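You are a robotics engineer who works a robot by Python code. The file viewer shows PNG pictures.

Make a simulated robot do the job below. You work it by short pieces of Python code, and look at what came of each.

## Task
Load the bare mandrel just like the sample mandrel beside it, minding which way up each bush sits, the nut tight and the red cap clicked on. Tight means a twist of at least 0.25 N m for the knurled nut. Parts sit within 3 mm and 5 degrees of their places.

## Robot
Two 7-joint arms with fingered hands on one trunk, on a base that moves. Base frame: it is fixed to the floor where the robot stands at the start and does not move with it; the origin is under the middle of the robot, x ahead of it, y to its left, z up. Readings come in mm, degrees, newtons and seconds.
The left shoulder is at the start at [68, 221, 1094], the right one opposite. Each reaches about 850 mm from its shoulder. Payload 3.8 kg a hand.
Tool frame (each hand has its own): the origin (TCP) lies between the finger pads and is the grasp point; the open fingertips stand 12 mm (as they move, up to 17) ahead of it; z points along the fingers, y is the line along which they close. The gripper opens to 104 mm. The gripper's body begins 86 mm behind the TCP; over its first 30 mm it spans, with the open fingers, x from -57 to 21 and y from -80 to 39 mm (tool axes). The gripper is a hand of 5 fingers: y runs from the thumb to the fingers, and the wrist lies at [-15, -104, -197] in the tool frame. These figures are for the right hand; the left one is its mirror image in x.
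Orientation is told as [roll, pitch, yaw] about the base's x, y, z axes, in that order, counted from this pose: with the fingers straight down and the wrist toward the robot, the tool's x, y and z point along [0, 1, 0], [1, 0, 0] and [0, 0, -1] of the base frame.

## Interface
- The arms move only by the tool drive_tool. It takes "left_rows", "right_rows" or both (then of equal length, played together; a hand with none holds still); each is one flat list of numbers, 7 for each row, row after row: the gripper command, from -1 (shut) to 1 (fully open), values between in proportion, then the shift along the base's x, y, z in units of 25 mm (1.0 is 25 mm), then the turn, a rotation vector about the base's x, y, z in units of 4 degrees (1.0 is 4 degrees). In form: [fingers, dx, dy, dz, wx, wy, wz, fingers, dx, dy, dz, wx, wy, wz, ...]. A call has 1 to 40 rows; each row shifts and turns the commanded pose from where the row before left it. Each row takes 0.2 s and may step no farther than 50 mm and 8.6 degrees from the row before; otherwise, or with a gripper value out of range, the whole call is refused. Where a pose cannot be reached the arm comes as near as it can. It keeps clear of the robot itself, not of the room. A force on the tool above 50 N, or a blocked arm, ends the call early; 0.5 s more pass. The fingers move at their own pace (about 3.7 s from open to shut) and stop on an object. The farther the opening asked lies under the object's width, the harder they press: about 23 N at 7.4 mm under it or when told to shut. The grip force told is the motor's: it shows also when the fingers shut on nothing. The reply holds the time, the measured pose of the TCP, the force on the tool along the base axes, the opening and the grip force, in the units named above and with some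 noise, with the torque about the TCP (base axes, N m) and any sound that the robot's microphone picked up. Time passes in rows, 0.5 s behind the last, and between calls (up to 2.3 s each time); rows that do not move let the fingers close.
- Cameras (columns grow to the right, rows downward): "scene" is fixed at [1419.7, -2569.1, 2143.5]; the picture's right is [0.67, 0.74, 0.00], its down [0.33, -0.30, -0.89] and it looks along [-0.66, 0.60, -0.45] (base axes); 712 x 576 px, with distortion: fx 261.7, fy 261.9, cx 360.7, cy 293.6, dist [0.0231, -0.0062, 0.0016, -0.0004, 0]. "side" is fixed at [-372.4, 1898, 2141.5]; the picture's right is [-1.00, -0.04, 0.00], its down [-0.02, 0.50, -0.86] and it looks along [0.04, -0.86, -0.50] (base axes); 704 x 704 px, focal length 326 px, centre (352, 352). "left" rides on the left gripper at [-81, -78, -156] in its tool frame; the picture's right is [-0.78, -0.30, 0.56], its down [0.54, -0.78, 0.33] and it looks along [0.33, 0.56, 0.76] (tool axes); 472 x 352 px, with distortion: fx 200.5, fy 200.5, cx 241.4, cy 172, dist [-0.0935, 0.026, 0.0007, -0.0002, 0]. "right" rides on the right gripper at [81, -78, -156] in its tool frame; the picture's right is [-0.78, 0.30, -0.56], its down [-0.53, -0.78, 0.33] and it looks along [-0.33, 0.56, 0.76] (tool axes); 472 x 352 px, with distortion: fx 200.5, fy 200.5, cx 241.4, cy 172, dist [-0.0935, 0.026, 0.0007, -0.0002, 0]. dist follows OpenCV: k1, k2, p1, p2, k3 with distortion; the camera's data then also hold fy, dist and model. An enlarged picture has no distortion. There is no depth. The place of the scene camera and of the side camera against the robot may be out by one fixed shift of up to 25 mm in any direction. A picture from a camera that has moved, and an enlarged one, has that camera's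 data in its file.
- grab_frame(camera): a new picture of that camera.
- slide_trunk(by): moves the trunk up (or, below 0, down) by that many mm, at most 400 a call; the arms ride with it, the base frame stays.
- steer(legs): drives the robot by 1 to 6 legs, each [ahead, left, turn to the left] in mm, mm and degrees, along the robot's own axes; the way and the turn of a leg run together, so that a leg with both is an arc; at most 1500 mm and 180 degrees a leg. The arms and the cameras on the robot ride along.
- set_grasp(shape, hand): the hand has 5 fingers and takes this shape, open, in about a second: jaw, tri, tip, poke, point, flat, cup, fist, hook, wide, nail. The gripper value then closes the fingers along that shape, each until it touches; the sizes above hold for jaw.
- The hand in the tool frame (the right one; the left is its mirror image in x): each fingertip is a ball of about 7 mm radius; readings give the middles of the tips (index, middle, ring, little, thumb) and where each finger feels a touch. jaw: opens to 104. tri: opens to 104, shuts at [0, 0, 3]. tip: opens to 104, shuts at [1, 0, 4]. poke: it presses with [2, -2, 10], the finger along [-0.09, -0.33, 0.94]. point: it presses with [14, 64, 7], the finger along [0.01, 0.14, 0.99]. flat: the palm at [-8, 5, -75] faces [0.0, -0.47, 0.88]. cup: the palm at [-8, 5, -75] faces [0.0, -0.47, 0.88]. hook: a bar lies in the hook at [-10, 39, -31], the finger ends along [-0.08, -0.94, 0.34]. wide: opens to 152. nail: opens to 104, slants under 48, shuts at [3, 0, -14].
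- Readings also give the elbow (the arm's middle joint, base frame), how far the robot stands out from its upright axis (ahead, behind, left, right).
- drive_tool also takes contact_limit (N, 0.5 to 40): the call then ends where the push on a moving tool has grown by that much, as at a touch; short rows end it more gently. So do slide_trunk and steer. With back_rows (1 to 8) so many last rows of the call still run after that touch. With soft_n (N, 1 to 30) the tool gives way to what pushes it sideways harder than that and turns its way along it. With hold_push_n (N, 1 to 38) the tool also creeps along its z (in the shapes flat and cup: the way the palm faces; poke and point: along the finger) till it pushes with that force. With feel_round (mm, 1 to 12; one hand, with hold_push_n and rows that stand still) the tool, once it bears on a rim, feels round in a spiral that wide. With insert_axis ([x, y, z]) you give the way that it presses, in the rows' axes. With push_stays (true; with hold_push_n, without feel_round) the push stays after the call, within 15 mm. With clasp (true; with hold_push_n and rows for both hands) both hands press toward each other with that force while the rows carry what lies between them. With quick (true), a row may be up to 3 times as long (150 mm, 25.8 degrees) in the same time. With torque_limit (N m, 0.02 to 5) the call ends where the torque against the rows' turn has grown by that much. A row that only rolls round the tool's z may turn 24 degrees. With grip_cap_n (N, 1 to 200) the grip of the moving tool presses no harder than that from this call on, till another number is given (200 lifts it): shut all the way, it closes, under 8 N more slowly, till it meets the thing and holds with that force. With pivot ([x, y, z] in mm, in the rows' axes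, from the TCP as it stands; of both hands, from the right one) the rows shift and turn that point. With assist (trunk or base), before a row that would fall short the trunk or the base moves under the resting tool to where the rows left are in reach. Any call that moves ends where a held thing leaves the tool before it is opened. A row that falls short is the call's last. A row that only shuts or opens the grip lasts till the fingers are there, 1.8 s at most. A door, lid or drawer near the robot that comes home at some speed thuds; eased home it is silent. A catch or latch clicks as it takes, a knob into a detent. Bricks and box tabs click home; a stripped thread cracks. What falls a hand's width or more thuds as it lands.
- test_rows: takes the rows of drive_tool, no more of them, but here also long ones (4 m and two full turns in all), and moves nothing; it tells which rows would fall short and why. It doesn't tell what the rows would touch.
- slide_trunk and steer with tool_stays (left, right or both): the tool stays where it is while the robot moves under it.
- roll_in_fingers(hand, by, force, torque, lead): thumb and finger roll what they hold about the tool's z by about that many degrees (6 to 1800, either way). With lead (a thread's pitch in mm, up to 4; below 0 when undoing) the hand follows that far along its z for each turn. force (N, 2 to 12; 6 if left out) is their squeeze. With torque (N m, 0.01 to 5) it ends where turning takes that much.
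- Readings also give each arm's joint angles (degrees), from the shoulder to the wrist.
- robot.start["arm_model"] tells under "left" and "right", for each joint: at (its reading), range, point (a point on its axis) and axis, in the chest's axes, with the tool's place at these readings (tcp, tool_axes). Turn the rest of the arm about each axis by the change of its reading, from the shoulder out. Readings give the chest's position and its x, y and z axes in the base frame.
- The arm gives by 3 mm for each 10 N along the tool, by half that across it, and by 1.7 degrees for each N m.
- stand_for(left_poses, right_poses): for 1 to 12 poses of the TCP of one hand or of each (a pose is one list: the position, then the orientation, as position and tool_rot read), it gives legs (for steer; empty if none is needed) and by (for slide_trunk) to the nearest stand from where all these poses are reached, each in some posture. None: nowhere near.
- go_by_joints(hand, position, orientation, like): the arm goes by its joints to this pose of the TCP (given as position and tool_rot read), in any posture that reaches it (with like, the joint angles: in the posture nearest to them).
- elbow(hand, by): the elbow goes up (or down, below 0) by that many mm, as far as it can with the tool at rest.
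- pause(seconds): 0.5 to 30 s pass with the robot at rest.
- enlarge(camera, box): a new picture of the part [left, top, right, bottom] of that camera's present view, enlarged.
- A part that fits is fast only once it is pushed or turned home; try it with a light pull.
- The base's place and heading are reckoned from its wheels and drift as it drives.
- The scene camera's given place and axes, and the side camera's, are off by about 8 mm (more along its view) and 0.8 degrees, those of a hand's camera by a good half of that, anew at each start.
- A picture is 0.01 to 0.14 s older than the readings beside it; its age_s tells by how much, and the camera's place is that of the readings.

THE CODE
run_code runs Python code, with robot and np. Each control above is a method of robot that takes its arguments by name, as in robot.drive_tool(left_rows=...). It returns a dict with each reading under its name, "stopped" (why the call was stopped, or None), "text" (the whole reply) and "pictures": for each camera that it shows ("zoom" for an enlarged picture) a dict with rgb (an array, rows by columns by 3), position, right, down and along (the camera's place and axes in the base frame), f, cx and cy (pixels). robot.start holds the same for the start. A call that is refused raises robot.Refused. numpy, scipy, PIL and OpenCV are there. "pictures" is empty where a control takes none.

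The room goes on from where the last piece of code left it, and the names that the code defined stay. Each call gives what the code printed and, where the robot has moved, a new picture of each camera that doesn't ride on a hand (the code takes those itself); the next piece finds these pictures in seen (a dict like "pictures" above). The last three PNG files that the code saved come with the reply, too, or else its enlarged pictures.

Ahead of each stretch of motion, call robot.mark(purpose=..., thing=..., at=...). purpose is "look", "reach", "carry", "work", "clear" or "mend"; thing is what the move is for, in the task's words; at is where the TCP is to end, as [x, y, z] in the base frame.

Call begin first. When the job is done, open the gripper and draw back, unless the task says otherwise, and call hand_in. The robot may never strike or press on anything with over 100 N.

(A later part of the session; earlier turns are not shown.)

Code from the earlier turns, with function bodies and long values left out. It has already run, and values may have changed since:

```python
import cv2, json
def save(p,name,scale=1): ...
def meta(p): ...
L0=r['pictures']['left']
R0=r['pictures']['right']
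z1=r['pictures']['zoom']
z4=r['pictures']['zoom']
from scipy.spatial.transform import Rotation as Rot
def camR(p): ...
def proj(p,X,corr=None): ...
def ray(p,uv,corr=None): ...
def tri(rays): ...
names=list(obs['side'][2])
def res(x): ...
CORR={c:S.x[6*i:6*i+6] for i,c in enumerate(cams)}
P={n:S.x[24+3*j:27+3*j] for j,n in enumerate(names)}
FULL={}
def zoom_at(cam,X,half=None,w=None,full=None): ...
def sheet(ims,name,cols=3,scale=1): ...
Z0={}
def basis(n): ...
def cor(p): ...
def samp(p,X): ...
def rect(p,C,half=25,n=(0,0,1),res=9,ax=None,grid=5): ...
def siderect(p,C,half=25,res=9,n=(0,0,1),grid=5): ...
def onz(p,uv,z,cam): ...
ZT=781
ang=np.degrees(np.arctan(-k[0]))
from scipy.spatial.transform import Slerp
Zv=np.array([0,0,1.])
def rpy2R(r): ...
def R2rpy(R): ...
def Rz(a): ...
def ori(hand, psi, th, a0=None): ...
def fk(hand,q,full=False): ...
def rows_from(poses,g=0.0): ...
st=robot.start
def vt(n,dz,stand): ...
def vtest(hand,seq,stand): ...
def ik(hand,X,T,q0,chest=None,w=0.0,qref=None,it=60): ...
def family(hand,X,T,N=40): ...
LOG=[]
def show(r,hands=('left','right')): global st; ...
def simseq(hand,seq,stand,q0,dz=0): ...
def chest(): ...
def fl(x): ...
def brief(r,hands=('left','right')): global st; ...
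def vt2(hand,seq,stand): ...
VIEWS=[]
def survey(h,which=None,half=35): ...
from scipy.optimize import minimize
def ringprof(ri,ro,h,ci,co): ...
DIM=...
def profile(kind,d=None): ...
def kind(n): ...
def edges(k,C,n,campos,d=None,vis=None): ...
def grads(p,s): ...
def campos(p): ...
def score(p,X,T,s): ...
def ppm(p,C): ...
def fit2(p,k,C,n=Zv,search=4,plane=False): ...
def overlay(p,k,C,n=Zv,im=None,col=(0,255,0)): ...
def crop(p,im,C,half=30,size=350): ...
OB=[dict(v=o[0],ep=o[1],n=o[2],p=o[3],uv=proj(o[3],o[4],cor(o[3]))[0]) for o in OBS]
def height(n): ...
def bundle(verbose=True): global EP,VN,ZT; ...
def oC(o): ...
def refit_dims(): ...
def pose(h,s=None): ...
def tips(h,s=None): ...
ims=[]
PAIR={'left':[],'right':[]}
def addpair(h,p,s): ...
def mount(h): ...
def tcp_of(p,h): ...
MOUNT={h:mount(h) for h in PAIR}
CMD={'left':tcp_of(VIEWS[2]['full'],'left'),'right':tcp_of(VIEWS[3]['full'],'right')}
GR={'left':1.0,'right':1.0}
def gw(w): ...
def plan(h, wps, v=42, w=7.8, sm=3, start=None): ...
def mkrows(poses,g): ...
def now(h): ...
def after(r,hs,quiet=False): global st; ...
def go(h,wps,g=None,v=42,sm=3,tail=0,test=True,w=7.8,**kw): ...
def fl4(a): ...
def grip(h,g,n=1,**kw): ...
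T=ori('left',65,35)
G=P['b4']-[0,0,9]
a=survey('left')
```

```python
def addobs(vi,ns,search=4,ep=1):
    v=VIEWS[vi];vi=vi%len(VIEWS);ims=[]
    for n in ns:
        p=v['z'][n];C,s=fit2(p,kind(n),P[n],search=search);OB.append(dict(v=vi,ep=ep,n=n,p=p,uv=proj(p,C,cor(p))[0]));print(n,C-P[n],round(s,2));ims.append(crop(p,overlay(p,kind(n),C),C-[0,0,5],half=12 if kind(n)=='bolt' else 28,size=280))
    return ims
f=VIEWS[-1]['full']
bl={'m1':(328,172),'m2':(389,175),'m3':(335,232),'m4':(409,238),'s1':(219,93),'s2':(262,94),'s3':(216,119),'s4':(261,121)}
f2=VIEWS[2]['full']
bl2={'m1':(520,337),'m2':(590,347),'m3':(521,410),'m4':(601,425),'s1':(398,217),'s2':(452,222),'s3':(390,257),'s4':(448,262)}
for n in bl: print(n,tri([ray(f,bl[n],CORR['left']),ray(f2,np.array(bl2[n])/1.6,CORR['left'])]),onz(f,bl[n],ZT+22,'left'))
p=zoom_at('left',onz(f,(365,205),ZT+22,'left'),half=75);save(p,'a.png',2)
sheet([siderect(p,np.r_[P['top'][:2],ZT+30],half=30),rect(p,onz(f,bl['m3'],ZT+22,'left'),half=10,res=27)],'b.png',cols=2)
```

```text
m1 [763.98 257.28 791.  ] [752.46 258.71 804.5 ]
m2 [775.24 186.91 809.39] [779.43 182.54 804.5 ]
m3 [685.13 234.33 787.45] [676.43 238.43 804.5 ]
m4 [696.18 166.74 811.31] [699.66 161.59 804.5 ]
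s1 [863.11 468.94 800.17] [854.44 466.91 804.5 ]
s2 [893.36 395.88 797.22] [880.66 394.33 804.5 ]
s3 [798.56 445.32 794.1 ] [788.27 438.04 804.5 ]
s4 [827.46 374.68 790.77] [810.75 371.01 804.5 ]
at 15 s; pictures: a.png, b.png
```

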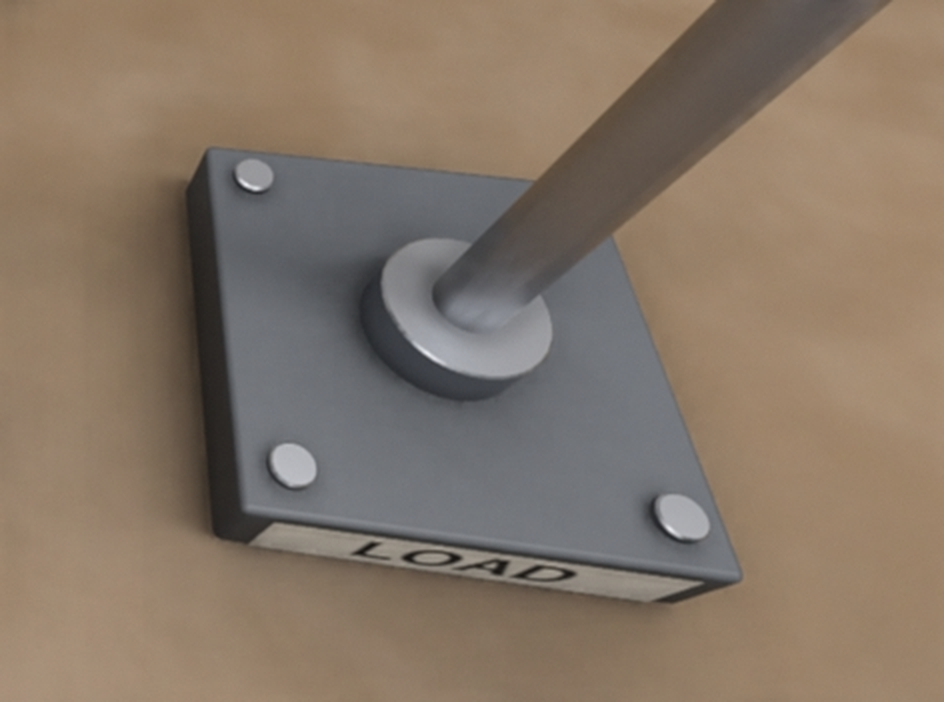

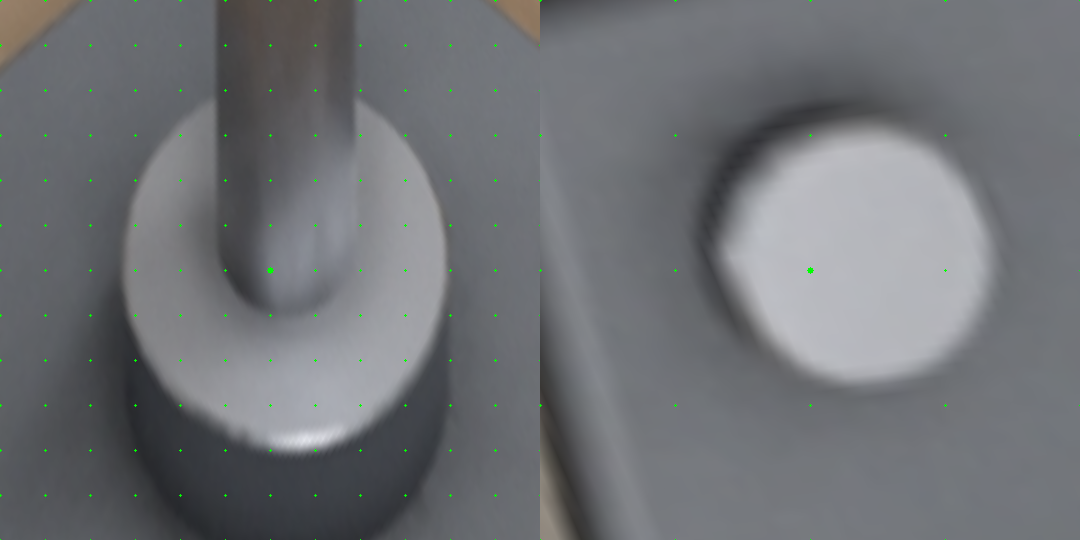

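```python
DIM['bolt']=[4.9,2,22]
_profile=profile
def profile(k,d=None):
    d=DIM[k] if d is None else d
    if k=='bolt': return [(0,0),(d[0],0),(d[0],-d[1]),(0,-d[1])],[1]
    return _profile(k,d)
_kind=kind
def kind(n): return 'bolt' if n in bl else _kind(n)
for n in bl:
    P[n]=onz(f,bl[n],ZT+22,'left');names.append(n);VIEWS[-1]['z'][n]=zoom_at('left',P[n],half=20)
ims=addobs(-1,['kA','b4','kB']+list(bl))
for n in bl:
    for c,p in (('side',Z0['side','kA'] if n[0]=='m' else z1),('scene',Z0['scene','kA'] if n[0]=='m' else z4)):
        u,v=proj(p,P[n],cor(p))[0]
        if 15<u<690 and 15<v<p['rgb'].shape[0]-15:
            C,s=fit2(p,'bolt',P[n]);OB.append(dict(v='s'+c,ep=2,n=n,p=p,uv=proj(p,C,cor(p))[0]))
sheet(ims,'a.png',cols=4)
bundle()
```

```text
kA [-1.58 -0.47 -0.04] 4.15
b4 [-1.46 -0.65 -0.68] 3.64
kB [-1.34 -0.95 -0.03] 3.6
m1 [1.06 0.94 0.73] 4.87
m2 [2.24 2.87 0.58] 0.76
m3 [1.54 0.94 0.47] 4.84
m4 [-0.42  0.86 -0.83] 4.27
s1 [ 2.29 -3.61  0.17] 1.41
s2 [ 2.35 -4.44  1.45] 5.13
s3 [-3.29  0.11 -3.32] 1.45
s4 [-0.41 -0.56 -0.66] 4.87
cost 296.0599806693497 100 EP [0.75 0.75 0.28] ZT 782.3084361926393 1.977055951246858
side [  2.81   7.85 -11.64  -0.16  -0.4    0.68] [4.85 2.91 4.81 0.05 0.11 0.09]
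left [-1.65  1.29  0.63  0.12  0.3   0.1 ] [1.19 1.03 2.36 0.09 0.1  0.11]
right [ 1.52  1.17  1.44  0.05  0.13 -0.01] [1.15 1.17 2.23 0.12 0.11 0.13]
scene [ -2.56 -16.87  12.58  -0.41  -0.13   0.15] [5.98 3.75 6.55 0.06 0.11 0.08]
0 [ 0.2   0.46  0.05 -0.02 -0.09  0.04]
1 [-0.23 -0.12 -0.07  0.01 -0.03 -0.08]
2 [-0.18  0.56  0.18  0.04  0.02  0.08]
3 [ 0.2   0.21  0.25  0.   -0.    0.03]
4 [ 0.04 -0.93 -0.26  0.02  0.33 -0.18]
sleft [-0.15 -0.09  0.05 -0.03 -0.13  0.06]
sright [ 0.11 -0.03 -0.13 -0.01  0.06  0.04]
[('sscene', 'top', np.float64(2.9)), (4, 's3', np.float64(22.2)), ('sscene', 'm1', np.float64(3.8)), ('sscene', 'm2', np.float64(17.6)), ('sside', 'm3', np.float64(2.7)), ('sscene', 'm3', np.float64(4.1)), ('sscene', 'm4', np.float64(6.0)), ('sside', 's1', np.float64(15.0)), ('sscene', 's1', np.float64(12.1)), ('sside', 's2', np.float64(2.7)), ('sside', 's3', np.float64(4.7)), ('sscene', 's3', np.float64(4.4)), ('sside', 's4', np.float64(2.5))]
nut [ 852.11 -290.43  798.16] [2.13 1.32 1.99]
brA [ 696.04 -251.9   792.32] [2.01 1.26 1.99]
b1 [ 691.04 -163.25  810.36] [1.94 1.16 1.98]
b2 [ 834.19 -148.14  810.22] [2.01 1.16 1.97]
brB [822.9  -65.07 792.06] [1.96 1.09 1.98]
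cap [712.59 -84.36 798.36] [1.91 1.1  1.98]
b3 [723.62  40.03 810.26] [1.88 1.06 1.98]
kA [624.57 149.55 799.98] [1.85 1.1  1.99]
b4 [655.44 328.34 810.24] [1.9  1.18 1.98]
kB [540.72 353.92 800.06] [1.91 1.26 1.98]
blue [654.3  439.38 793.07] [1.97 1.3  1.99]
b5 [509.41 550.35 810.33] [2.06 1.51 1.99]
top [ 726.5   212.78 1054.07] [1.82 1.11 1.84]
scap [ 837.37  418.3  1059.75] [1.96 1.27 1.84]
m1 [754.6  259.94 804.63] [1.92 1.13 1.99]
m2 [782.55 185.48 804.12] [1.95 1.14 1.99]
m3 [678.72 239.47 804.89] [1.88 1.13 2.  ]
m4 [699.54 162.82 804.06] [1.88 1.15 1.99]
s1 [859.85 465.82 803.96] [2.17 1.43 1.99]
s2 [884.95 390.8  805.06] [2.04 1.28 1.99]
s3 [789.9  441.23 802.91] [2.09 1.35 2.01]
s4 [809.61 370.51 805.23] [1.98 1.23 1.99]
at 15 s; pictures: a.png
```

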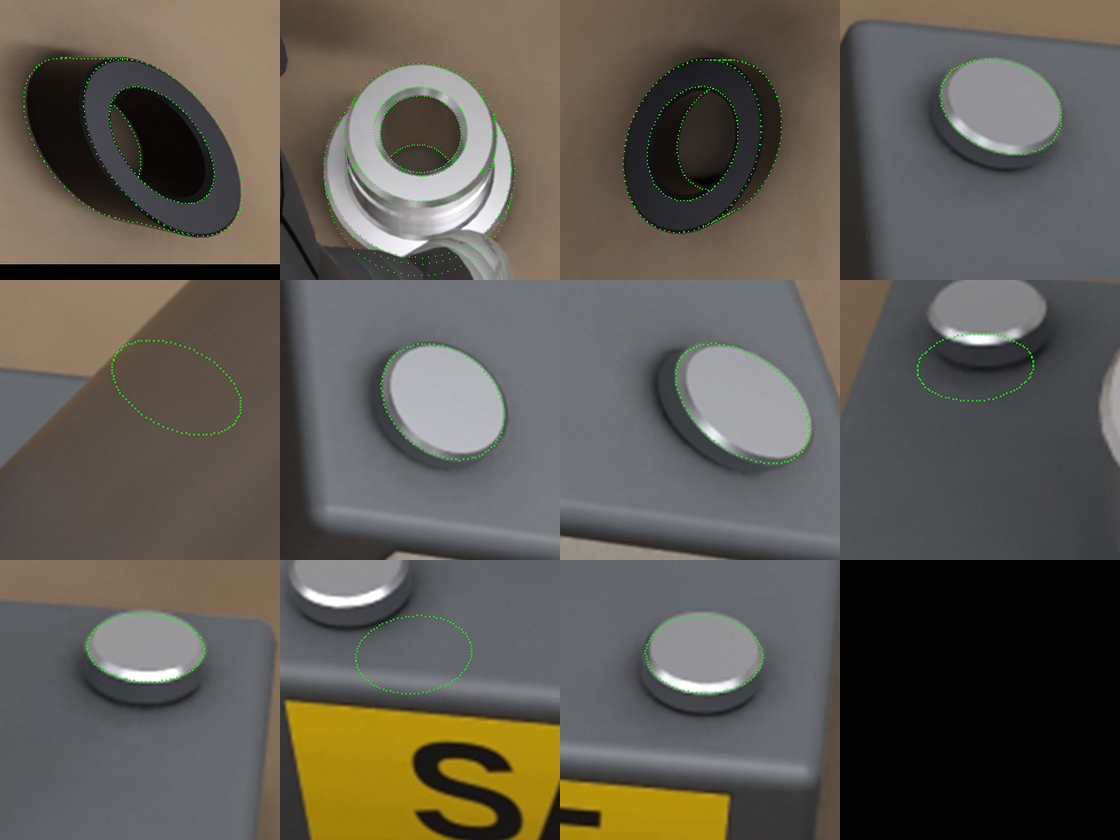

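```python
def refit_bolts():
    for o in OB:
        if kind(o['n'])=='bolt':
            C,s=fit2(o['p'],'bolt',P[o['n']],search=7);o['uv']=proj(o['p'],C,cor(o['p']))[0];o['s']=s
OB=[o for o in OB if not (o['v']==4 and o['n']=='m2')]
refit_bolts()
print([(o['v'],o['n'],round(o['s'],1)) for o in OB if 's' in o])
import io,contextlib
for hb in (19,20,21,22):
    DIM['bolt'][2]=hb;b=io.StringIO()
    with contextlib.redirect_stdout(b): bundle()
    print(hb,b.getvalue().split('\n')[0])
DIM['bolt'][2]=20;bundle()
```

```text
[(4, 'm1', np.float64(4.9)), (4, 'm3', np.float64(4.8)), (4, 'm4', np.float64(4.3)), (4, 's1', np.float64(5.2)), (4, 's2', np.float64(5.1)), (4, 's3', np.float64(5.1)), (4, 's4', np.float64(4.9)), ('sscene', 'm1', np.float64(3.3)), ('sscene', 'm2', np.float64(2.7)), ('sside', 'm3', np.float64(3.6)), ('sscene', 'm3', np.float64(3.4)), ('sside', 'm4', np.float64(3.5)), ('sscene', 'm4', np.float64(2.9)), ('sside', 's1', np.float64(4.6)), ('sscene', 's1', np.float64(3.6)), ('sside', 's2', np.float64(4.1)), ('sscene', 's2', np.float64(3.7)), ('sside', 's3', np.float64(4.3)), ('sscene', 's3', np.float64(3.1)), ('sside', 's4', np.float64(4.0)), ('sscene', 's4', np.float64(3.2))]
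19 cost 153.57899448449274 99 EP [-0.42  1.32  0.32] ZT 784.3545826394728 1.9938528366164396
20 cost 117.59329669317135 99 EP [-0.18  1.23  0.31] ZT 783.965416472516 1.9786411066574585
21 cost 88.92713371335579 99 EP [0.07 1.13 0.31] ZT 783.5610954594263 1.9680957679669795
22 cost 67.85316778597154 99 EP [0.34 1.01 0.3 ] ZT 783.1419238868705 1.9625763641278233
cost 117.59329669460605 99 EP [-0.18  1.23  0.31] ZT 783.9655429924194 1.9786393233886597
side [ -4.33   6.01 -12.87  -0.34  -0.57   1.16] [4.81 2.92 4.88 0.04 0.11 0.08]
left [-3.68  2.12 -0.28  0.4   0.05  0.26] [1.21 1.03 2.36 0.1  0.1  0.11]
right [ 1.95  1.33 -0.82  0.17  0.2   0.16] [1.16 1.19 2.24 0.12 0.11 0.13]
scene [ 13.32 -13.75  13.6   -0.67   0.14  -0.15] [5.98 3.75 6.41 0.06 0.11 0.07]
0 [ 0.09  0.25 -0.57 -0.07  0.04  0.03]
1 [-0.07 -0.15 -0.28  0.04 -0.04 -0.06]
2 [-0.15  0.53  0.29  0.04  0.11  0.02]
3 [ 0.04  0.48  0.46  0.03 -0.02  0.01]
4 [ 0.19 -0.23  0.33  0.21 -0.04  0.  ]
sleft [-0.32 -0.43 -0.08 -0.1  -0.12 -0.01]
sright [ 0.13 -0.25 -0.2  -0.04  0.11  0.08]
[('sscene', 'b4', np.float64(3.4)), ('sscene', 'm1', np.float64(5.3)), ('sside', 'm3', np.float64(4.3)), ('sscene', 'm3', np.float64(5.8)), ('sside', 'm4', np.float64(2.9)), ('sscene', 'm4', np.float64(2.7))]
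nut [ 849.98 -290.07  799.57] [2.13 1.33 1.99]
brA [ 694.07 -251.97  794.18] [2.02 1.27 1.99]
b1 [ 688.98 -163.38  812.11] [1.95 1.17 1.98]
b2 [ 831.79 -147.93  811.63] [2.01 1.16 1.97]
brB [820.29 -64.97 793.43] [1.96 1.1  1.99]
cap [710.26 -84.48 799.99] [1.92 1.11 1.99]
b3 [721.01  39.92 811.73] [1.88 1.07 1.98]
kA [621.86 149.13 801.65] [1.85 1.11 1.99]
b4 [652.25 327.71 811.65] [1.89 1.2  1.98]
kB [538.11 353.02 801.61] [1.91 1.28 1.99]
blue [650.84 438.61 794.4 ] [1.96 1.32 1.99]
b5 [506.28 549.15 811.85] [2.05 1.53 1.99]
top [ 725.59  213.24 1053.98] [1.83 1.12 1.84]
scap [ 836.    418.95 1058.53] [1.96 1.28 1.84]
m1 [751.9  259.33 804.39] [1.91 1.14 2.  ]
m2 [773.73 176.14 803.97] [1.95 1.61 1.99]
m3 [676.11 238.88 805.  ] [1.88 1.16 2.05]
m4 [697.63 161.25 803.86] [1.87 1.15 1.99]
s1 [860.57 464.82 803.91] [2.05 1.36 1.98]
s2 [881.01 389.71 803.99] [2.02 1.28 1.98]
s3 [785.64 444.92 804.35] [1.99 1.32 1.99]
s4 [806.08 369.58 804.43] [1.96 1.23 1.99]
at 15 s; pictures: none, as the robot has not moved
```

```python
best=[]
for hb in (23,24,25,26,27):
    DIM['bolt'][2]=hb;b=io.StringIO()
    with contextlib.redirect_stdout(b): bundle()
    print(hb,b.getvalue().split('\n')[0]);best.append((float(b.getvalue().split()[1]),hb))
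DIM['bolt'][2]=min(best)[1];bundle(False);refit_bolts();bundle()
p=zoom_at('left',np.r_[P['top'][:2],ZT+30],half=35)
sheet([siderect(p,np.r_[P['top'][:2],ZT+30],half=30)],'b.png',cols=1)
```

```text
23 cost 55.11231204253097 99 EP [0.62 0.9  0.3 ] ZT 782.7114074951271 1.9623769708719347
24 cost 51.808485097853854 99 EP [0.9  0.79 0.29] ZT 782.273830856692 1.9673363088443614
25 cost 58.97051625815883 99 EP [1.18 0.69 0.28] ZT 781.8322867353188 1.9770099263740717
26 cost 76.78774764521428 99 EP [1.46 0.6  0.28] ZT 781.3880483420488 1.991085819127249
27 cost 104.24646120939029 99 EP [1.74 0.5  0.27] ZT 780.9435206100126 2.0093059963465394
cost 51.92817515176764 99 EP [0.9  0.8  0.29] ZT 782.2749771100722 1.9673258353121494
side [  3.34   8.82 -10.84  -0.16  -0.38   0.63] [4.77 2.84 4.78 0.04 0.1  0.08]
left [-2.29  1.61  1.12  0.06  0.17  0.18] [1.18 1.02 2.35 0.09 0.1  0.11]
right [1.47 0.9  1.41 0.04 0.12 0.01] [1.15 1.17 2.22 0.12 0.11 0.12]
scene [ -1.78 -10.09  20.62  -0.45  -0.19   0.33] [5.79 3.59 6.4  0.06 0.11 0.07]
0 [ 0.28  0.28 -0.05 -0.   -0.   -0.02]
1 [-0.21 -0.21 -0.05  0.01 -0.02 -0.08]
2 [-0.11  0.61 -0.12  0.02  0.04  0.04]
3 [0.23 0.22 0.31 0.   0.01 0.04]
4 [-0.08 -0.83  0.2  -0.01 -0.    0.01]
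sleft [-0.21 -0.02  0.    0.   -0.02  0.01]
sright [ 0.05  0.04 -0.21 -0.01  0.04  0.03]
[('sscene', 'm4', np.float64(9.9))]
nut [ 852.37 -290.68  798.32] [2.12 1.32 1.98]
brA [ 696.36 -252.17  792.27] [2.   1.26 1.98]
b1 [ 691.33 -163.45  810.32] [1.93 1.16 1.97]
b2 [ 834.46 -148.34  810.29] [2.   1.15 1.96]
brB [823.15 -65.22 792.13] [1.95 1.09 1.97]
cap [712.85 -84.51 798.35] [1.9  1.1  1.97]
b3 [723.83  39.94 810.27] [1.87 1.06 1.97]
kA [624.8  149.5  799.98] [1.84 1.1  1.98]
b4 [655.58 328.31 810.28] [1.88 1.18 1.97]
kB [541.1  353.82 800.  ] [1.9  1.25 1.98]
blue [654.44 439.27 793.15] [1.95 1.3  1.98]
b5 [509.62 550.21 810.34] [2.04 1.5  1.98]
top [ 726.49  212.82 1054.08] [1.82 1.1  1.83]
scap [ 836.96  418.26 1060.  ] [1.95 1.26 1.82]
m1 [753.73 260.26 806.37] [1.89 1.12 1.98]
m2 [773.43 185.97 806.27] [1.94 1.61 1.98]
m3 [678.27 240.11 806.43] [1.86 1.13 1.98]
m4 [699.06 163.8  805.85] [1.86 1.14 1.99]
s1 [863.83 465.7  806.23] [2.03 1.35 1.97]
s2 [884.08 390.45 806.24] [2.   1.26 1.97]
s3 [788.62 445.66 806.31] [1.98 1.3  1.97]
s4 [808.86 370.24 806.32] [1.94 1.22 1.97]
at 15 s; pictures: b.png
```

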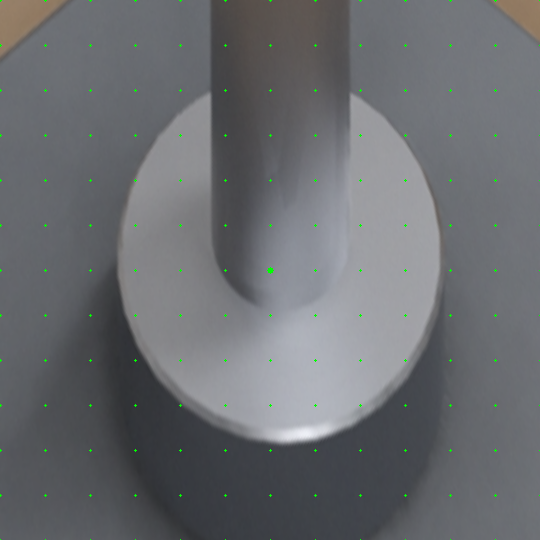

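```python
OB=[o for o in OB if o['res']<6]
for h,s in (('left',-1),('right',1)): MOUNT[h]=(np.array([81.4*s,-77.6,-156]),mount(h)[1])
PINCH={'left':np.array([-0.3,-0.8,3.7]),'right':np.array([0.3,-0.8,3.7])}
def rel(n):
    o=[o for o in OB if o['n']==n][-1];h=o['p']['cam'];return oC(o)-tcp_of(o['p'],h)[0]
X,T=CMD['left'];d=rel('b4')-[0,0,9]-T@PINCH['left'];print(d)
r=go('left',[(X+d,T)],v=18,sm=2)
r=grip('left',-1,grip_cap_n=12)
def look_held(h,name='a.png',half=32):
    X,T,f=now(h);C=X+T@PINCH[h];p=zoom_at(h,C,half=half,full=f);a=zoom_at('side',C,half=half,full=FULL['side']);b=zoom_at('scene',C,half=half,full=FULL['scene'])
    sheet([crop(p,p['rgb'],C,half,500),crop(a,a['rgb'],C,60,500),crop(b,b['rgb'],C,60,500)],name);return p,a,b
HP=look_held('left')
```

```text
[  2.24  -1.21 -34.4 ]
clock: 16.3 | left_position: [655.3, 330.0, 805.1] | left_tool_rot: [-35.0, -0.1, 40.3] | left_wrist_force: [0.5, -0.3, 0.2] | left_moment: [0.01, 0.0, -0.04] | left_gripper_width: 50.1 | left_grip_force: 0.2 | left_fingertips: [[0.1, 32.0, 4.0], [9.5, -4.6, -46.3], [25.0, -7.0, -55.2], [35.4, -7.9, -61.7], [0.0, -34.4, 3.2]] | left_joint angles: [7.4, 33.9, -20.0, 105.9, 18.5, -47.2, 68.0] | left_elbow: [166.6, 402.1, 952.9] | left joints allow a turn about the tool's z of: [40.0, -140.0] | chest position: [186.0, 19.4, 1205.4]
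    left cam tcp [653.36 329.86 805.49] -cmd [-2.35 -0.47  0.65] [ 0.15 -0.14 -0.01] read-cmd [-0.42 -0.33  0.26]
clock: 18.4 | left_position: [655.4, 330.1, 805.1] | left_tool_rot: [-35.0, -0.1, 40.3] | left_wrist_force: [-0.1, 0.0, 0.7] | left_mean force: [-0.05, 0.22, -0.03] | left_moment: [-0.01, 0.0, 0.01] | left_gripper_width: 27.1 | left_grip_force: 11.8 | left_fingertips: [[0.9, 18.7, 3.4], [8.7, -4.2, -52.8], [25.8, -7.7, -60.6], [36.6, -7.7, -66.9], [0.0, -20.0, 2.1]] | left_touch: [[0.4, 13.8, 3.2], -, -, -, [0.6, -14.8, 2.3]] | left_joint angles: [7.4, 33.9, -20.0, 105.9, 18.5, -47.2, 68.0] | left_elbow: [166.6, 402.1, 952.9] | left joints allow a turn about the tool's z of: [40.0, -140.0] | chest position: [186.0, 19.4, 1205.4]
    left cam tcp [653.41 329.91 805.48] -cmd [-2.3  -0.42  0.64] [ 0.15 -0.13  0.02] read-cmd [-0.32 -0.23  0.26]
at 18 s; pictures: scene, side, a.png
```

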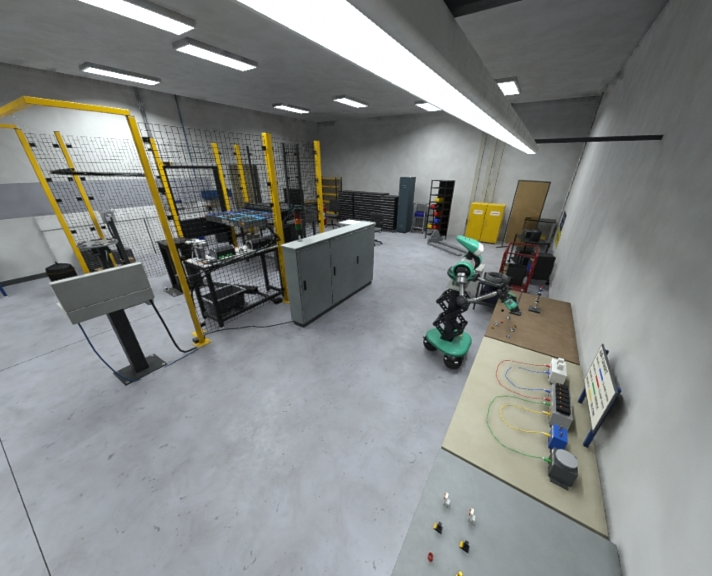

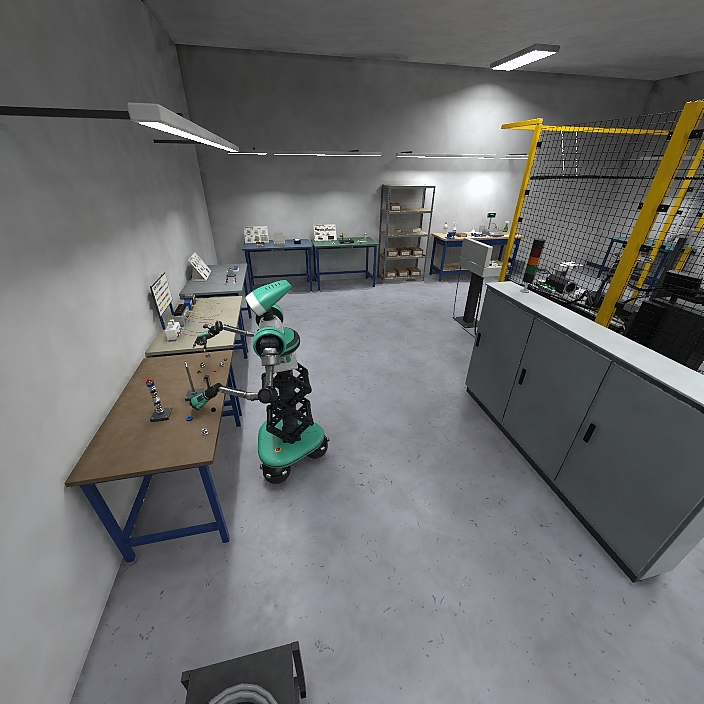

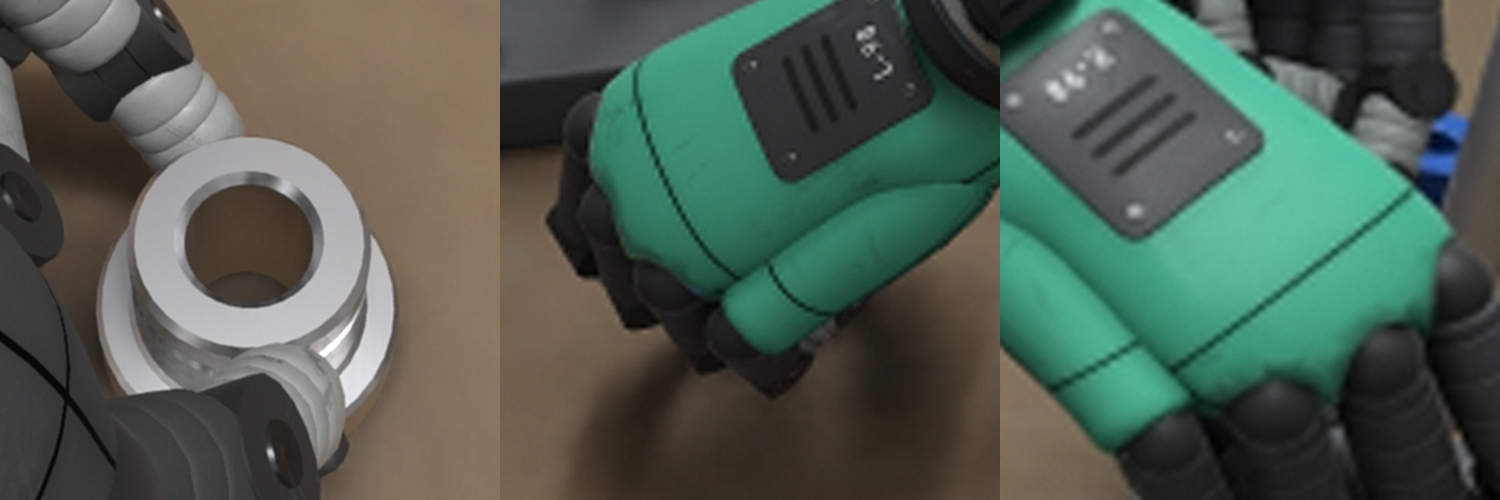

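```python
def fit5(p,k,C,n,search=4,prior=None,tilt=True,depth=True):
    C,s=fit2(p,k,C,n,search=search);cp=campos(p);n=np.array(n,float)
    for sg in (.4,.18):
        a,b,w=basis(C-cp);na,nb,n=basis(n);vis=edges(k,C,n,cp)[2];s2=max(.8,sg*ppm(p,C))
        def get(x):
            nn=n+tilt*(x[3]*na+x[4]*nb)/20;return C+x[0]*a+x[1]*b+depth*8*x[2]*w,nn/np.linalg.norm(nn)
        r=minimize(lambda x:-score(p,*edges(k,*get(x),cp,None,vis)[:2],s2),np.zeros(5),method='Nelder-Mead',options=dict(initial_simplex=np.r_[np.zeros((1,5)),sg*np.eye(5)],xatol=.005,fatol=1e-4,maxfev=600))
        C,n=get(r.x)
    return C,n,-r.fun
HELD={}
def held(h,k,above,n0=Zv,p=None,half=32,**kw):
    X,T,f=now(h);C=X+T@PINCH[h]
    if p is None: p=zoom_at(h,C,half=half,full=f)
    C,n,s=fit5(p,k,C+above*np.array(n0),n0,**kw);HELD[h]=(k,(C-X)@T,n@T)
    print('held',k,'top centre in tool',HELD[h][1],'axis(base) deg',np.degrees(n[:2]),'score',round(s,2),'C',C)
    return C,n,crop(p,overlay(p,k,C,n),C-5*n,28,450)
C,n,im0=held('left','bush',9,p=HP[0])
def hdir(h,psi): 
    p=np.radians(ang+(1 if h=='right' else -1)*psi);return np.array([np.cos(p),np.sin(p),0])
X,T=CMD['left']
tgt=P['top']+[0,0,28+12]-T@HELD['left'][1]-36*hdir('left',65)
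robot.mark(purpose='carry',thing='first bush',at=fl(np.r_[P['top'][:2],ZT+32+28]-T@HELD['left'][1]))
r=go('left',[(X+[0,0,30],None,25),(tgt+[0,0,-25]-25*hdir('left',65),None),(tgt,None)])
C,n,im1=held('left','bush',9)
a=survey('left',['top','scap','kA','kB','m1','m3','m4','s1','s2','s3','s4']);print(list(a['z']))
sheet([im0,im1,a['full']],'a.png');sheet(list(a['z'].values()),'b.png',cols=4,scale=.7)
```

```text
held bush top centre in tool [-4.17 -2.75 -3.63] axis(base) deg [0.32 0.42] score 3.53 C [652.17 327.1  810.83]
clock: 20.0 | left_position: [670.2, 296.8, 944.4] | left_tool_rot: [-34.9, -0.2, 40.4] | left_wrist_force: [-0.1, 0.9, 0.0] | left_moment: [-0.01, 0.02, 0.01] | left_gripper_width: 7.7 | left_grip_force: 0.1 | left_fingertips: [[-1.2, 12.4, 3.7], [9.0, -4.1, -47.8], [25.2, -7.6, -56.5], [35.4, -8.9, -62.0], [0.0, -12.4, 3.3]] | left_joint angles: [19.8, 33.3, -19.7, 119.6, 22.1, -71.2, 71.6] | left_elbow: [214.9, 414.7, 967.1] | left joints allow a turn about the tool's z of: [50.0, -110.0] | chest position: [186.3, 19.0, 1205.1] | stopped in row 6 (left hand): the held thing left the tool; the commanded pose is now the measured one
STOPPED stopped in row 6 (left hand): the held thing left the tool; the commanded pose is now the measured one
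    left cam tcp [669.34 297.12 944.68] -cmd [ -35.1    54.06 -144.05] [ 0.2  -0.18  0.08] read-cmd [ -34.24   53.74 -144.32]
held bush top centre in tool [-1.78 -0.09 -5.05] axis(base) deg [ 2.98 -2.39] score 0.98 C [668.27 298.46 949.94]
['top', 'kA', 'kB', 'm1', 'm3', 'm4', 's1', 's2', 's3', 's4']
at 21 s; pictures: scene, side, a.png, b.png
```

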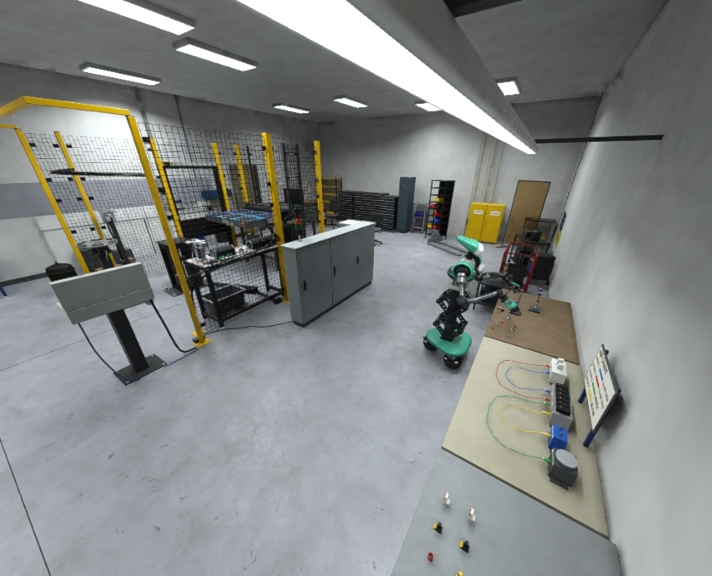

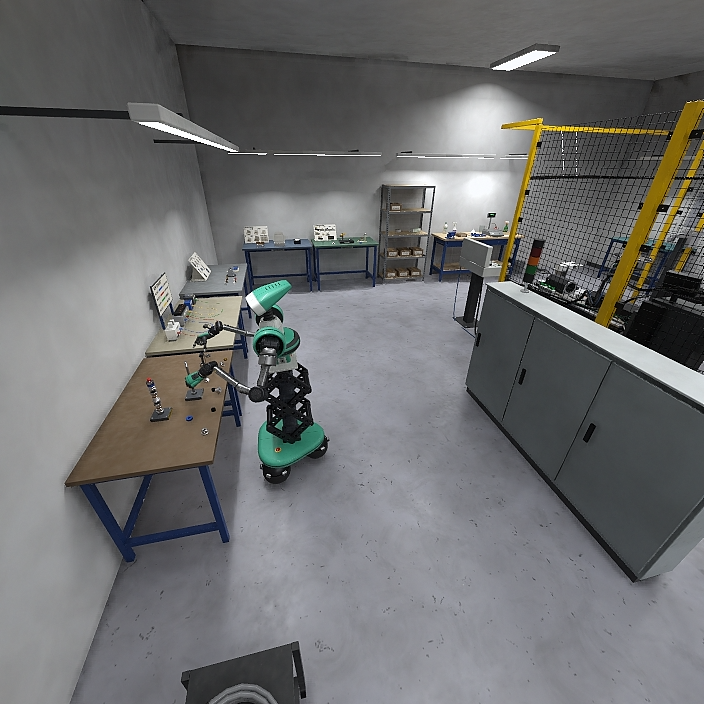

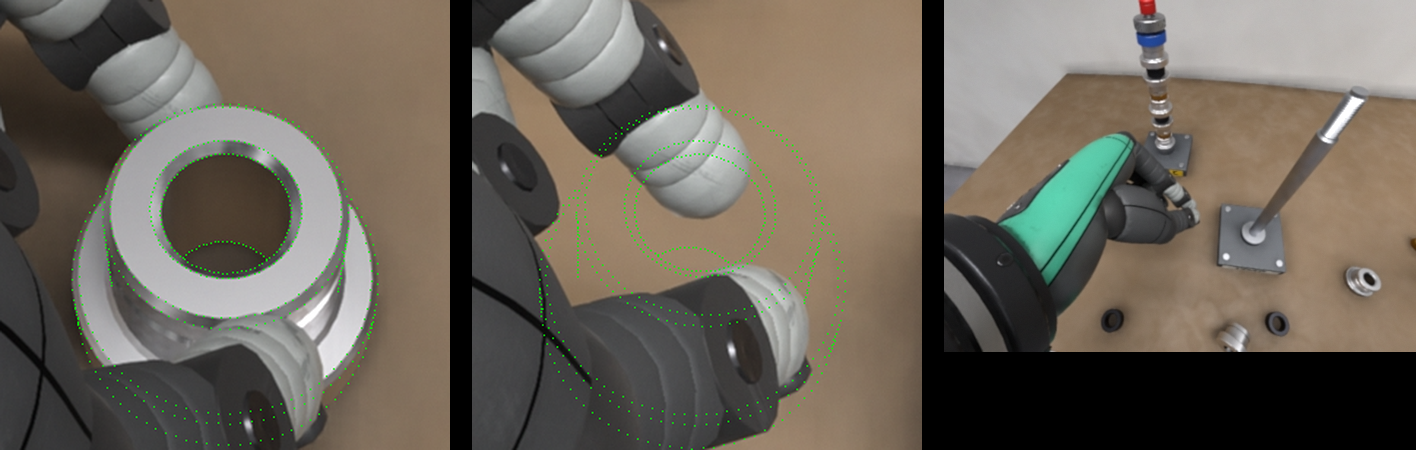

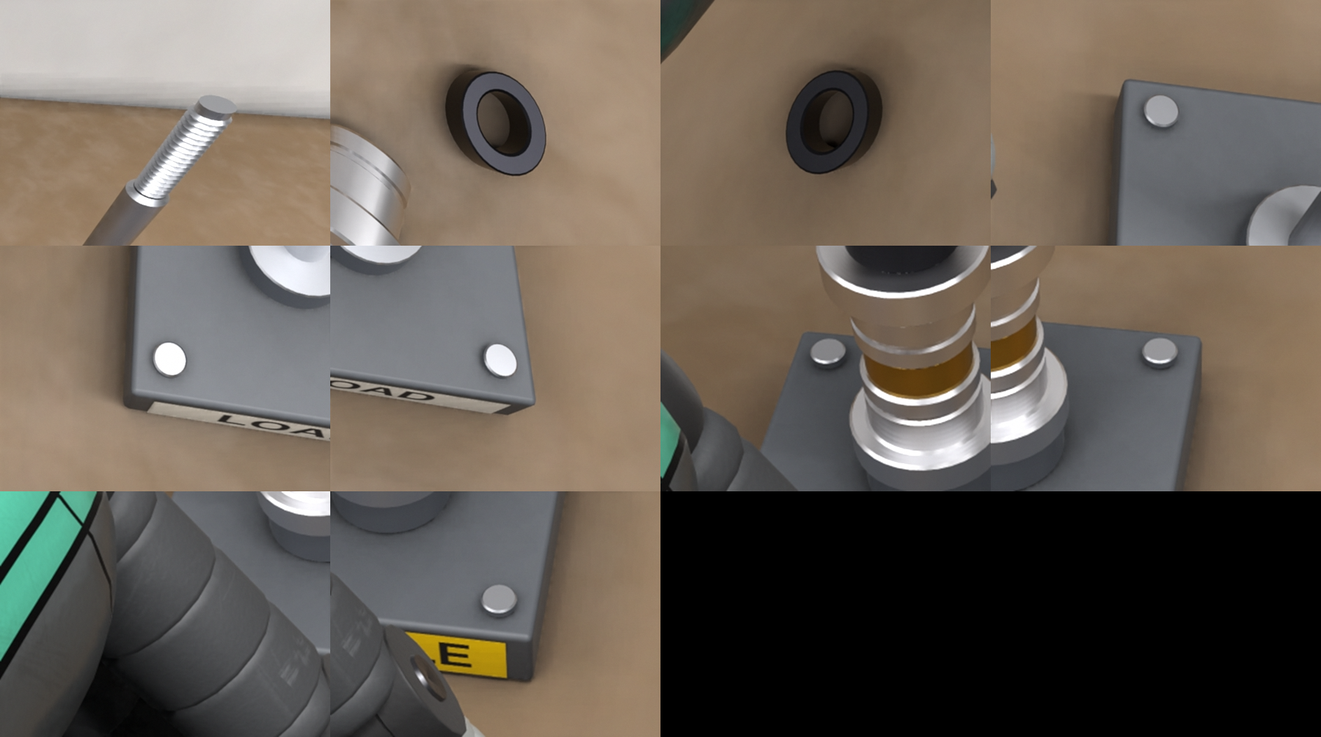

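```python
Cg=np.array([585,185,800.])
a=zoom_at('side',Cg,half=150,full=FULL['side']);b=zoom_at('scene',Cg,half=150,full=FULL['scene']);c=zoom_at('left',Cg,half=60)
sheet([a,b],'a.png',cols=2);f=now('left')[2];g=now('right')[2];sheet([f,c,g],'b.png',cols=3)
```

```text
at 24 s; pictures: a.png, b.png
```

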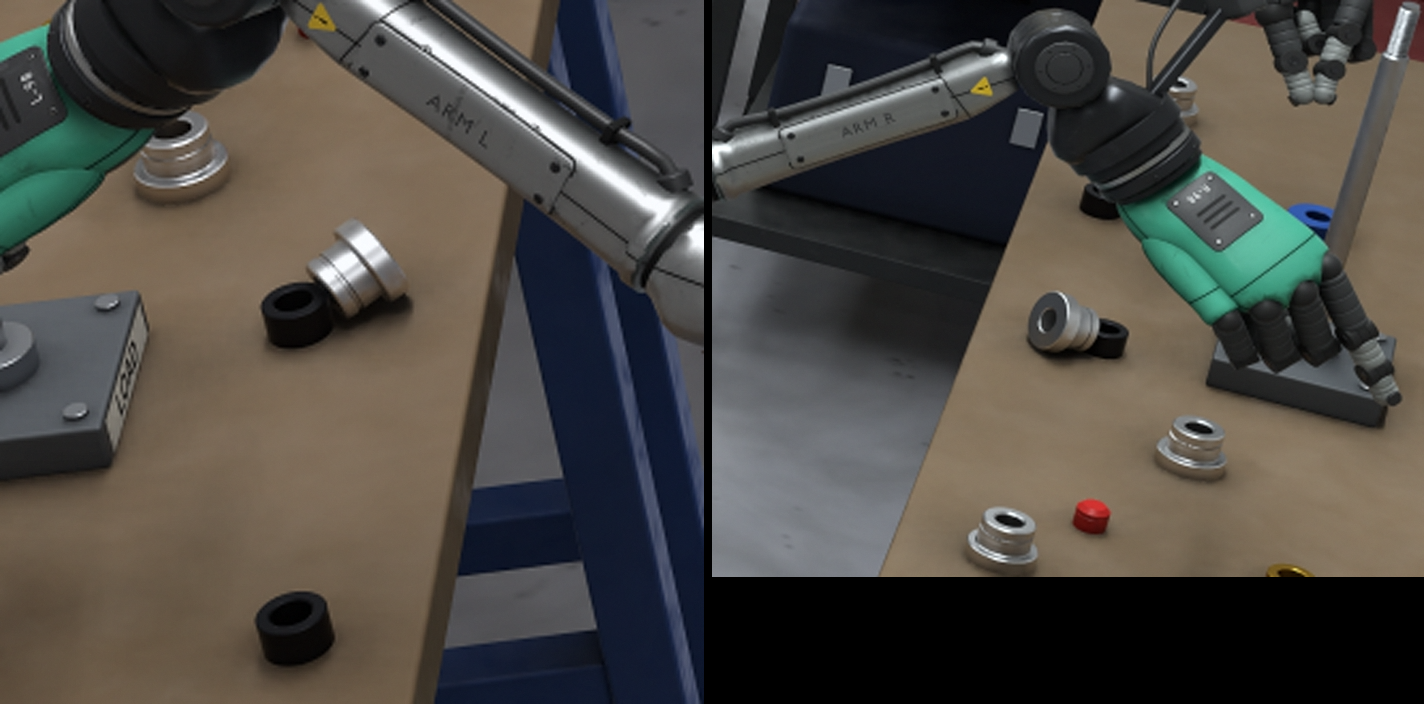

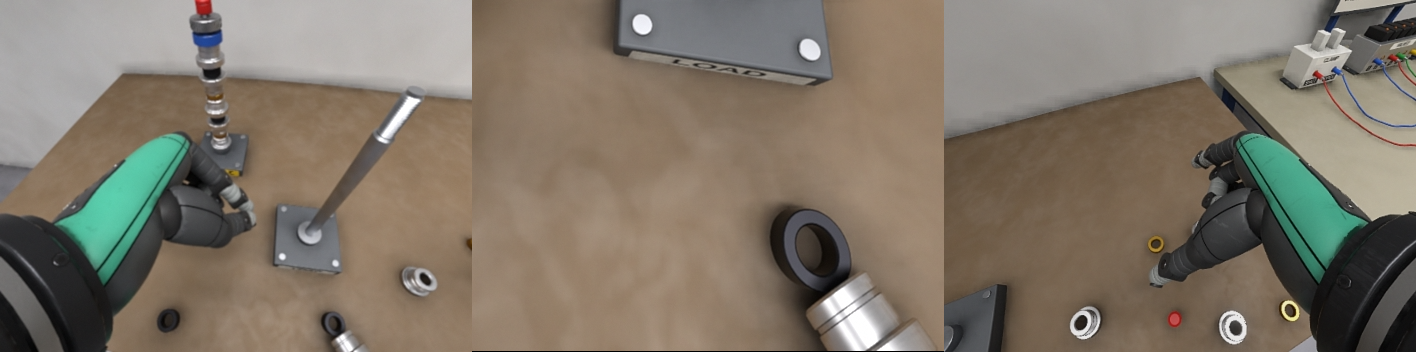

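```python
ims=addobs(-1,['top','kB','m1','m3','m4','s1','s2','s4']);bundle(False);print(VN,ZT,P['top'])
def circ(p,im,C,r=7,col=(255,0,0)):
    a,b,_=basis(C-campos(p));ph=np.linspace(0,6.28,50)
    return proj(p,C+r*(np.cos(ph)[:,None]*a+np.sin(ph)[:,None]*b),cor(p))
def cropdraw(p,C,half,size,pts):
    u,v=proj(p,C,cor(p))[0];h=half*ppm(p,C);s=size/(2*h)
    M=np.array([[s,0,-(u-h)*s+0.5*s-0.5],[0,s,-(v-h)*s+0.5*s-0.5]]);im=cv2.warpAffine(np.asarray(p['rgb']).astype(np.uint8),M,(size,size),flags=cv2.INTER_CUBIC)
    for q in pts: cv2.circle(im,(int((q[0]-u+h)*s),int((q[1]-v+h)*s)),1,(255,0,0),-1)
    return im
ims=[]
for h in ('left','right'):
    X,T,f=now(h);Xa=(X+pose(h)[0])/2
    tp=[[0,7,4],[0,-7.5,3]] if h=='left' else [[0.3,58,2],[0,-59.7,2]]
    for t in tp:
        C=X+T@t;p=zoom_at(h,C,half=18,full=f);ims.append(cropdraw(p,C,16,350,circ(p,None,C)))
        C=Xa+T@t
        for c in ('side','scene'):
            p=zoom_at(c,C,half=30,full=FULL[c]);ims.append(cropdraw(p,C,25,350,circ(p,None,C)))
sheet(ims,'a.png',cols=3)
```

```text
top [ 0.17 -0.79  1.02] 3.32
kB [ 0.58 -1.06 -0.4 ] 3.53
m1 [ 0.57 -1.01  0.31] 4.68
m3 [ 0.92 -1.03  0.33] 5.17
m4 [ 0.58 -0.45  0.34] 4.87
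s1 [ 1.03 -0.84  0.35] 5.0
s2 [ 0.92 -0.99  0.45] 4.96
s4 [ 0.91 -0.9   0.32] 4.72
{'0': array([ 0.35,  0.13, -0.19, -0.01, -0.02, -0.01]), '1': array([-0.25, -0.2 , -0.07,  0.01, -0.01, -0.08]), '2': array([ 0.21,  0.53, -0.21,  0.01,  0.02,  0.06]), '3': array([ 0.3 ,  0.2 ,  0.35, -0.  ,  0.  ,  0.04]), '4': array([ 0.29, -0.95,  0.23, -0.03,  0.04, -0.01]), '5': array([-0.83,  0.32,  0.24,  0.04,  0.02, -0.03]), 'sleft': array([-0.21, -0.02, -0.04,  0.  , -0.04,  0.02]), 'sright': array([ 0.04,  0.04, -0.25, -0.01,  0.04,  0.03])} 782.6009932599869 [ 726.38  212.71 1054.44]
at 27 s; pictures: a.png
```

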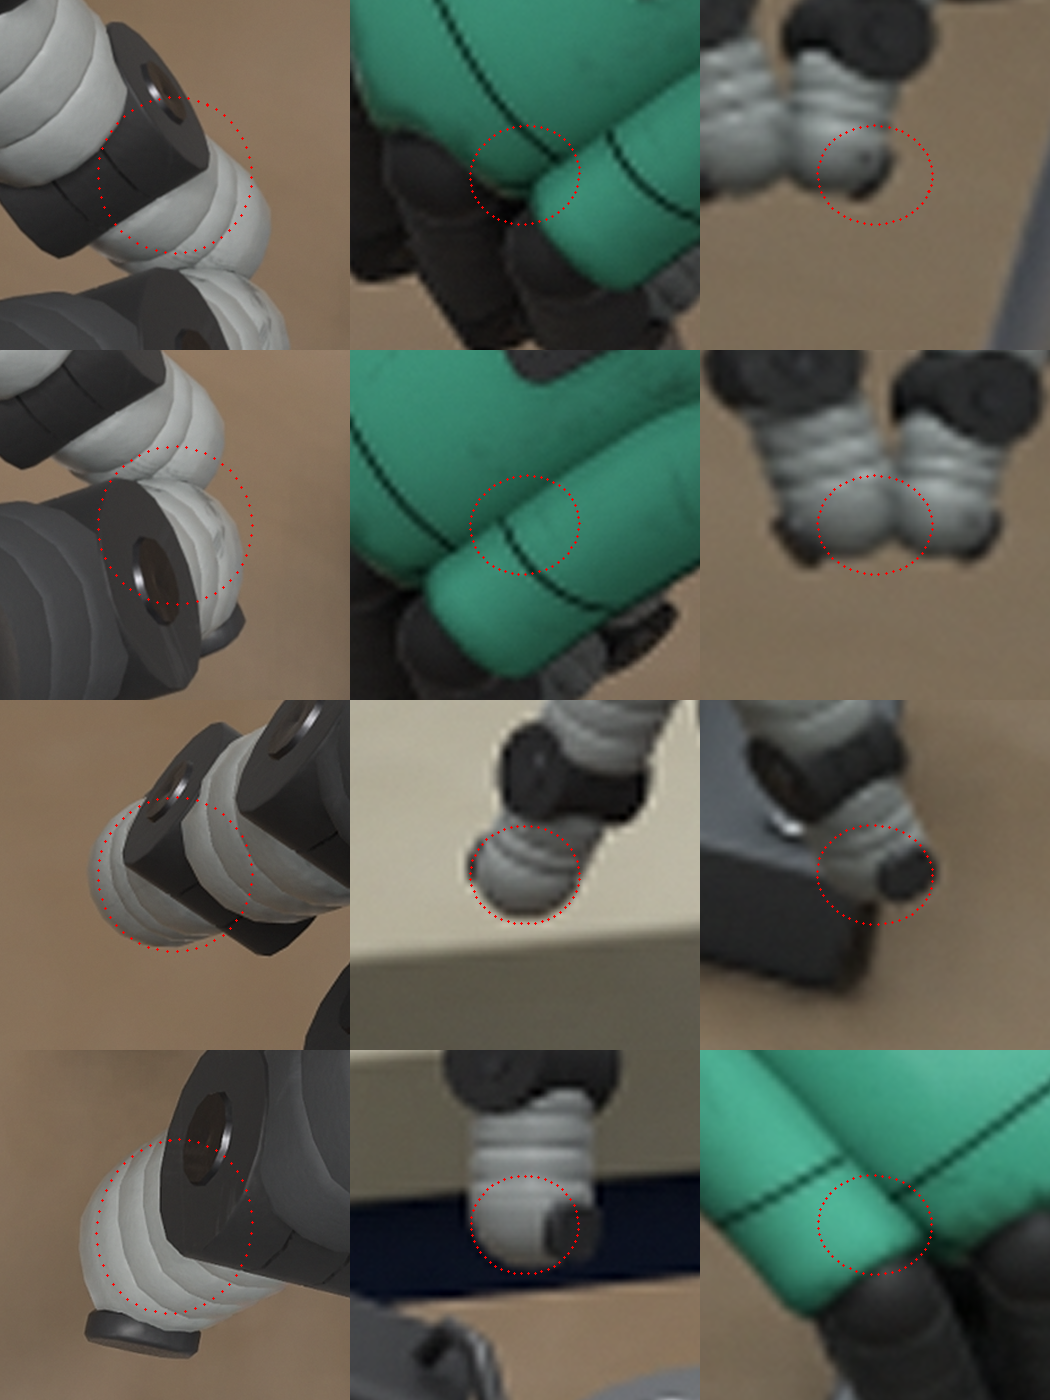

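```python
robot.mark(purpose='reach',thing='first bush',at=fl(P['b3']-[0,0,5]))
r=robot.set_grasp(shape='tri',hand='right');after(r,['left','right']);GR['right']=1.0
Cg=np.array([612,125,800.])
a=zoom_at('side',Cg,half=40,full=FULL['side']);b=zoom_at('scene',Cg,half=40,full=FULL['scene']);c=zoom_at('left',Cg,half=40)
FB=[a,b,c]
sheet([cropdraw(p,Cg,50,500,[]) for p in FB],'a.png')
```

```text
clock: 27.7 | left_position: [670.5, 296.9, 944.1] | left_tool_rot: [-35.0, -0.2, 40.3] | left_wrist_force: [0.3, -0.6, -0.4] | left_moment: [-0.04, -0.01, -0.01] | left_gripper_width: 0.1 | left_grip_force: 3.2 | left_fingertips: [[-3.4, 2.9, 3.4], [8.7, -4.6, -47.8], [25.2, -7.6, -56.5], [36.3, -8.0, -63.3], [1.2, -8.4, 3.0]] | left_joint angles: [19.9, 33.3, -19.8, 119.5, 22.1, -71.1, 71.6] | left_elbow: [214.9, 414.7, 967.1] | right_position: [803.3, -109.6, 959.5] | right_tool_rot: [35.0, 0.0, -25.4] | right_wrist_force: [-0.1, 0.8, 0.0] | right_moment: [0.01, -0.01, 0.03] | right_gripper_width: 98.3 | right_grip_force: 0.1 | right_fingertips: [[8.7, 58.8, 2.6], [-9.0, 52.3, 4.6], [-25.7, -8.7, -55.8], [-35.9, -8.9, -61.4], [0.4, -58.6, 3.1]] | right_joint angles: [16.4, 33.7, -2.7, 114.8, 23.2, -73.2, 68.0] | right_elbow: [397.8, -319.1, 966.9] | chest position: [186.1, 19.4, 1205.1]
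    left cam tcp [670.97 295.58 943.73] -cmd [ 1.64 -1.54 -0.95] [-0.02 -0.05  0.02] read-cmd [ 1.16 -0.22 -0.58]
    right cam tcp [ 805.28 -109.8   959.58] -cmd [ 1.96 -1.26  0.4 ] [-0.12  0.03  0.01] read-cmd [-0.02 -1.06  0.32]
at 28 s; pictures: scene, side, a.png
```

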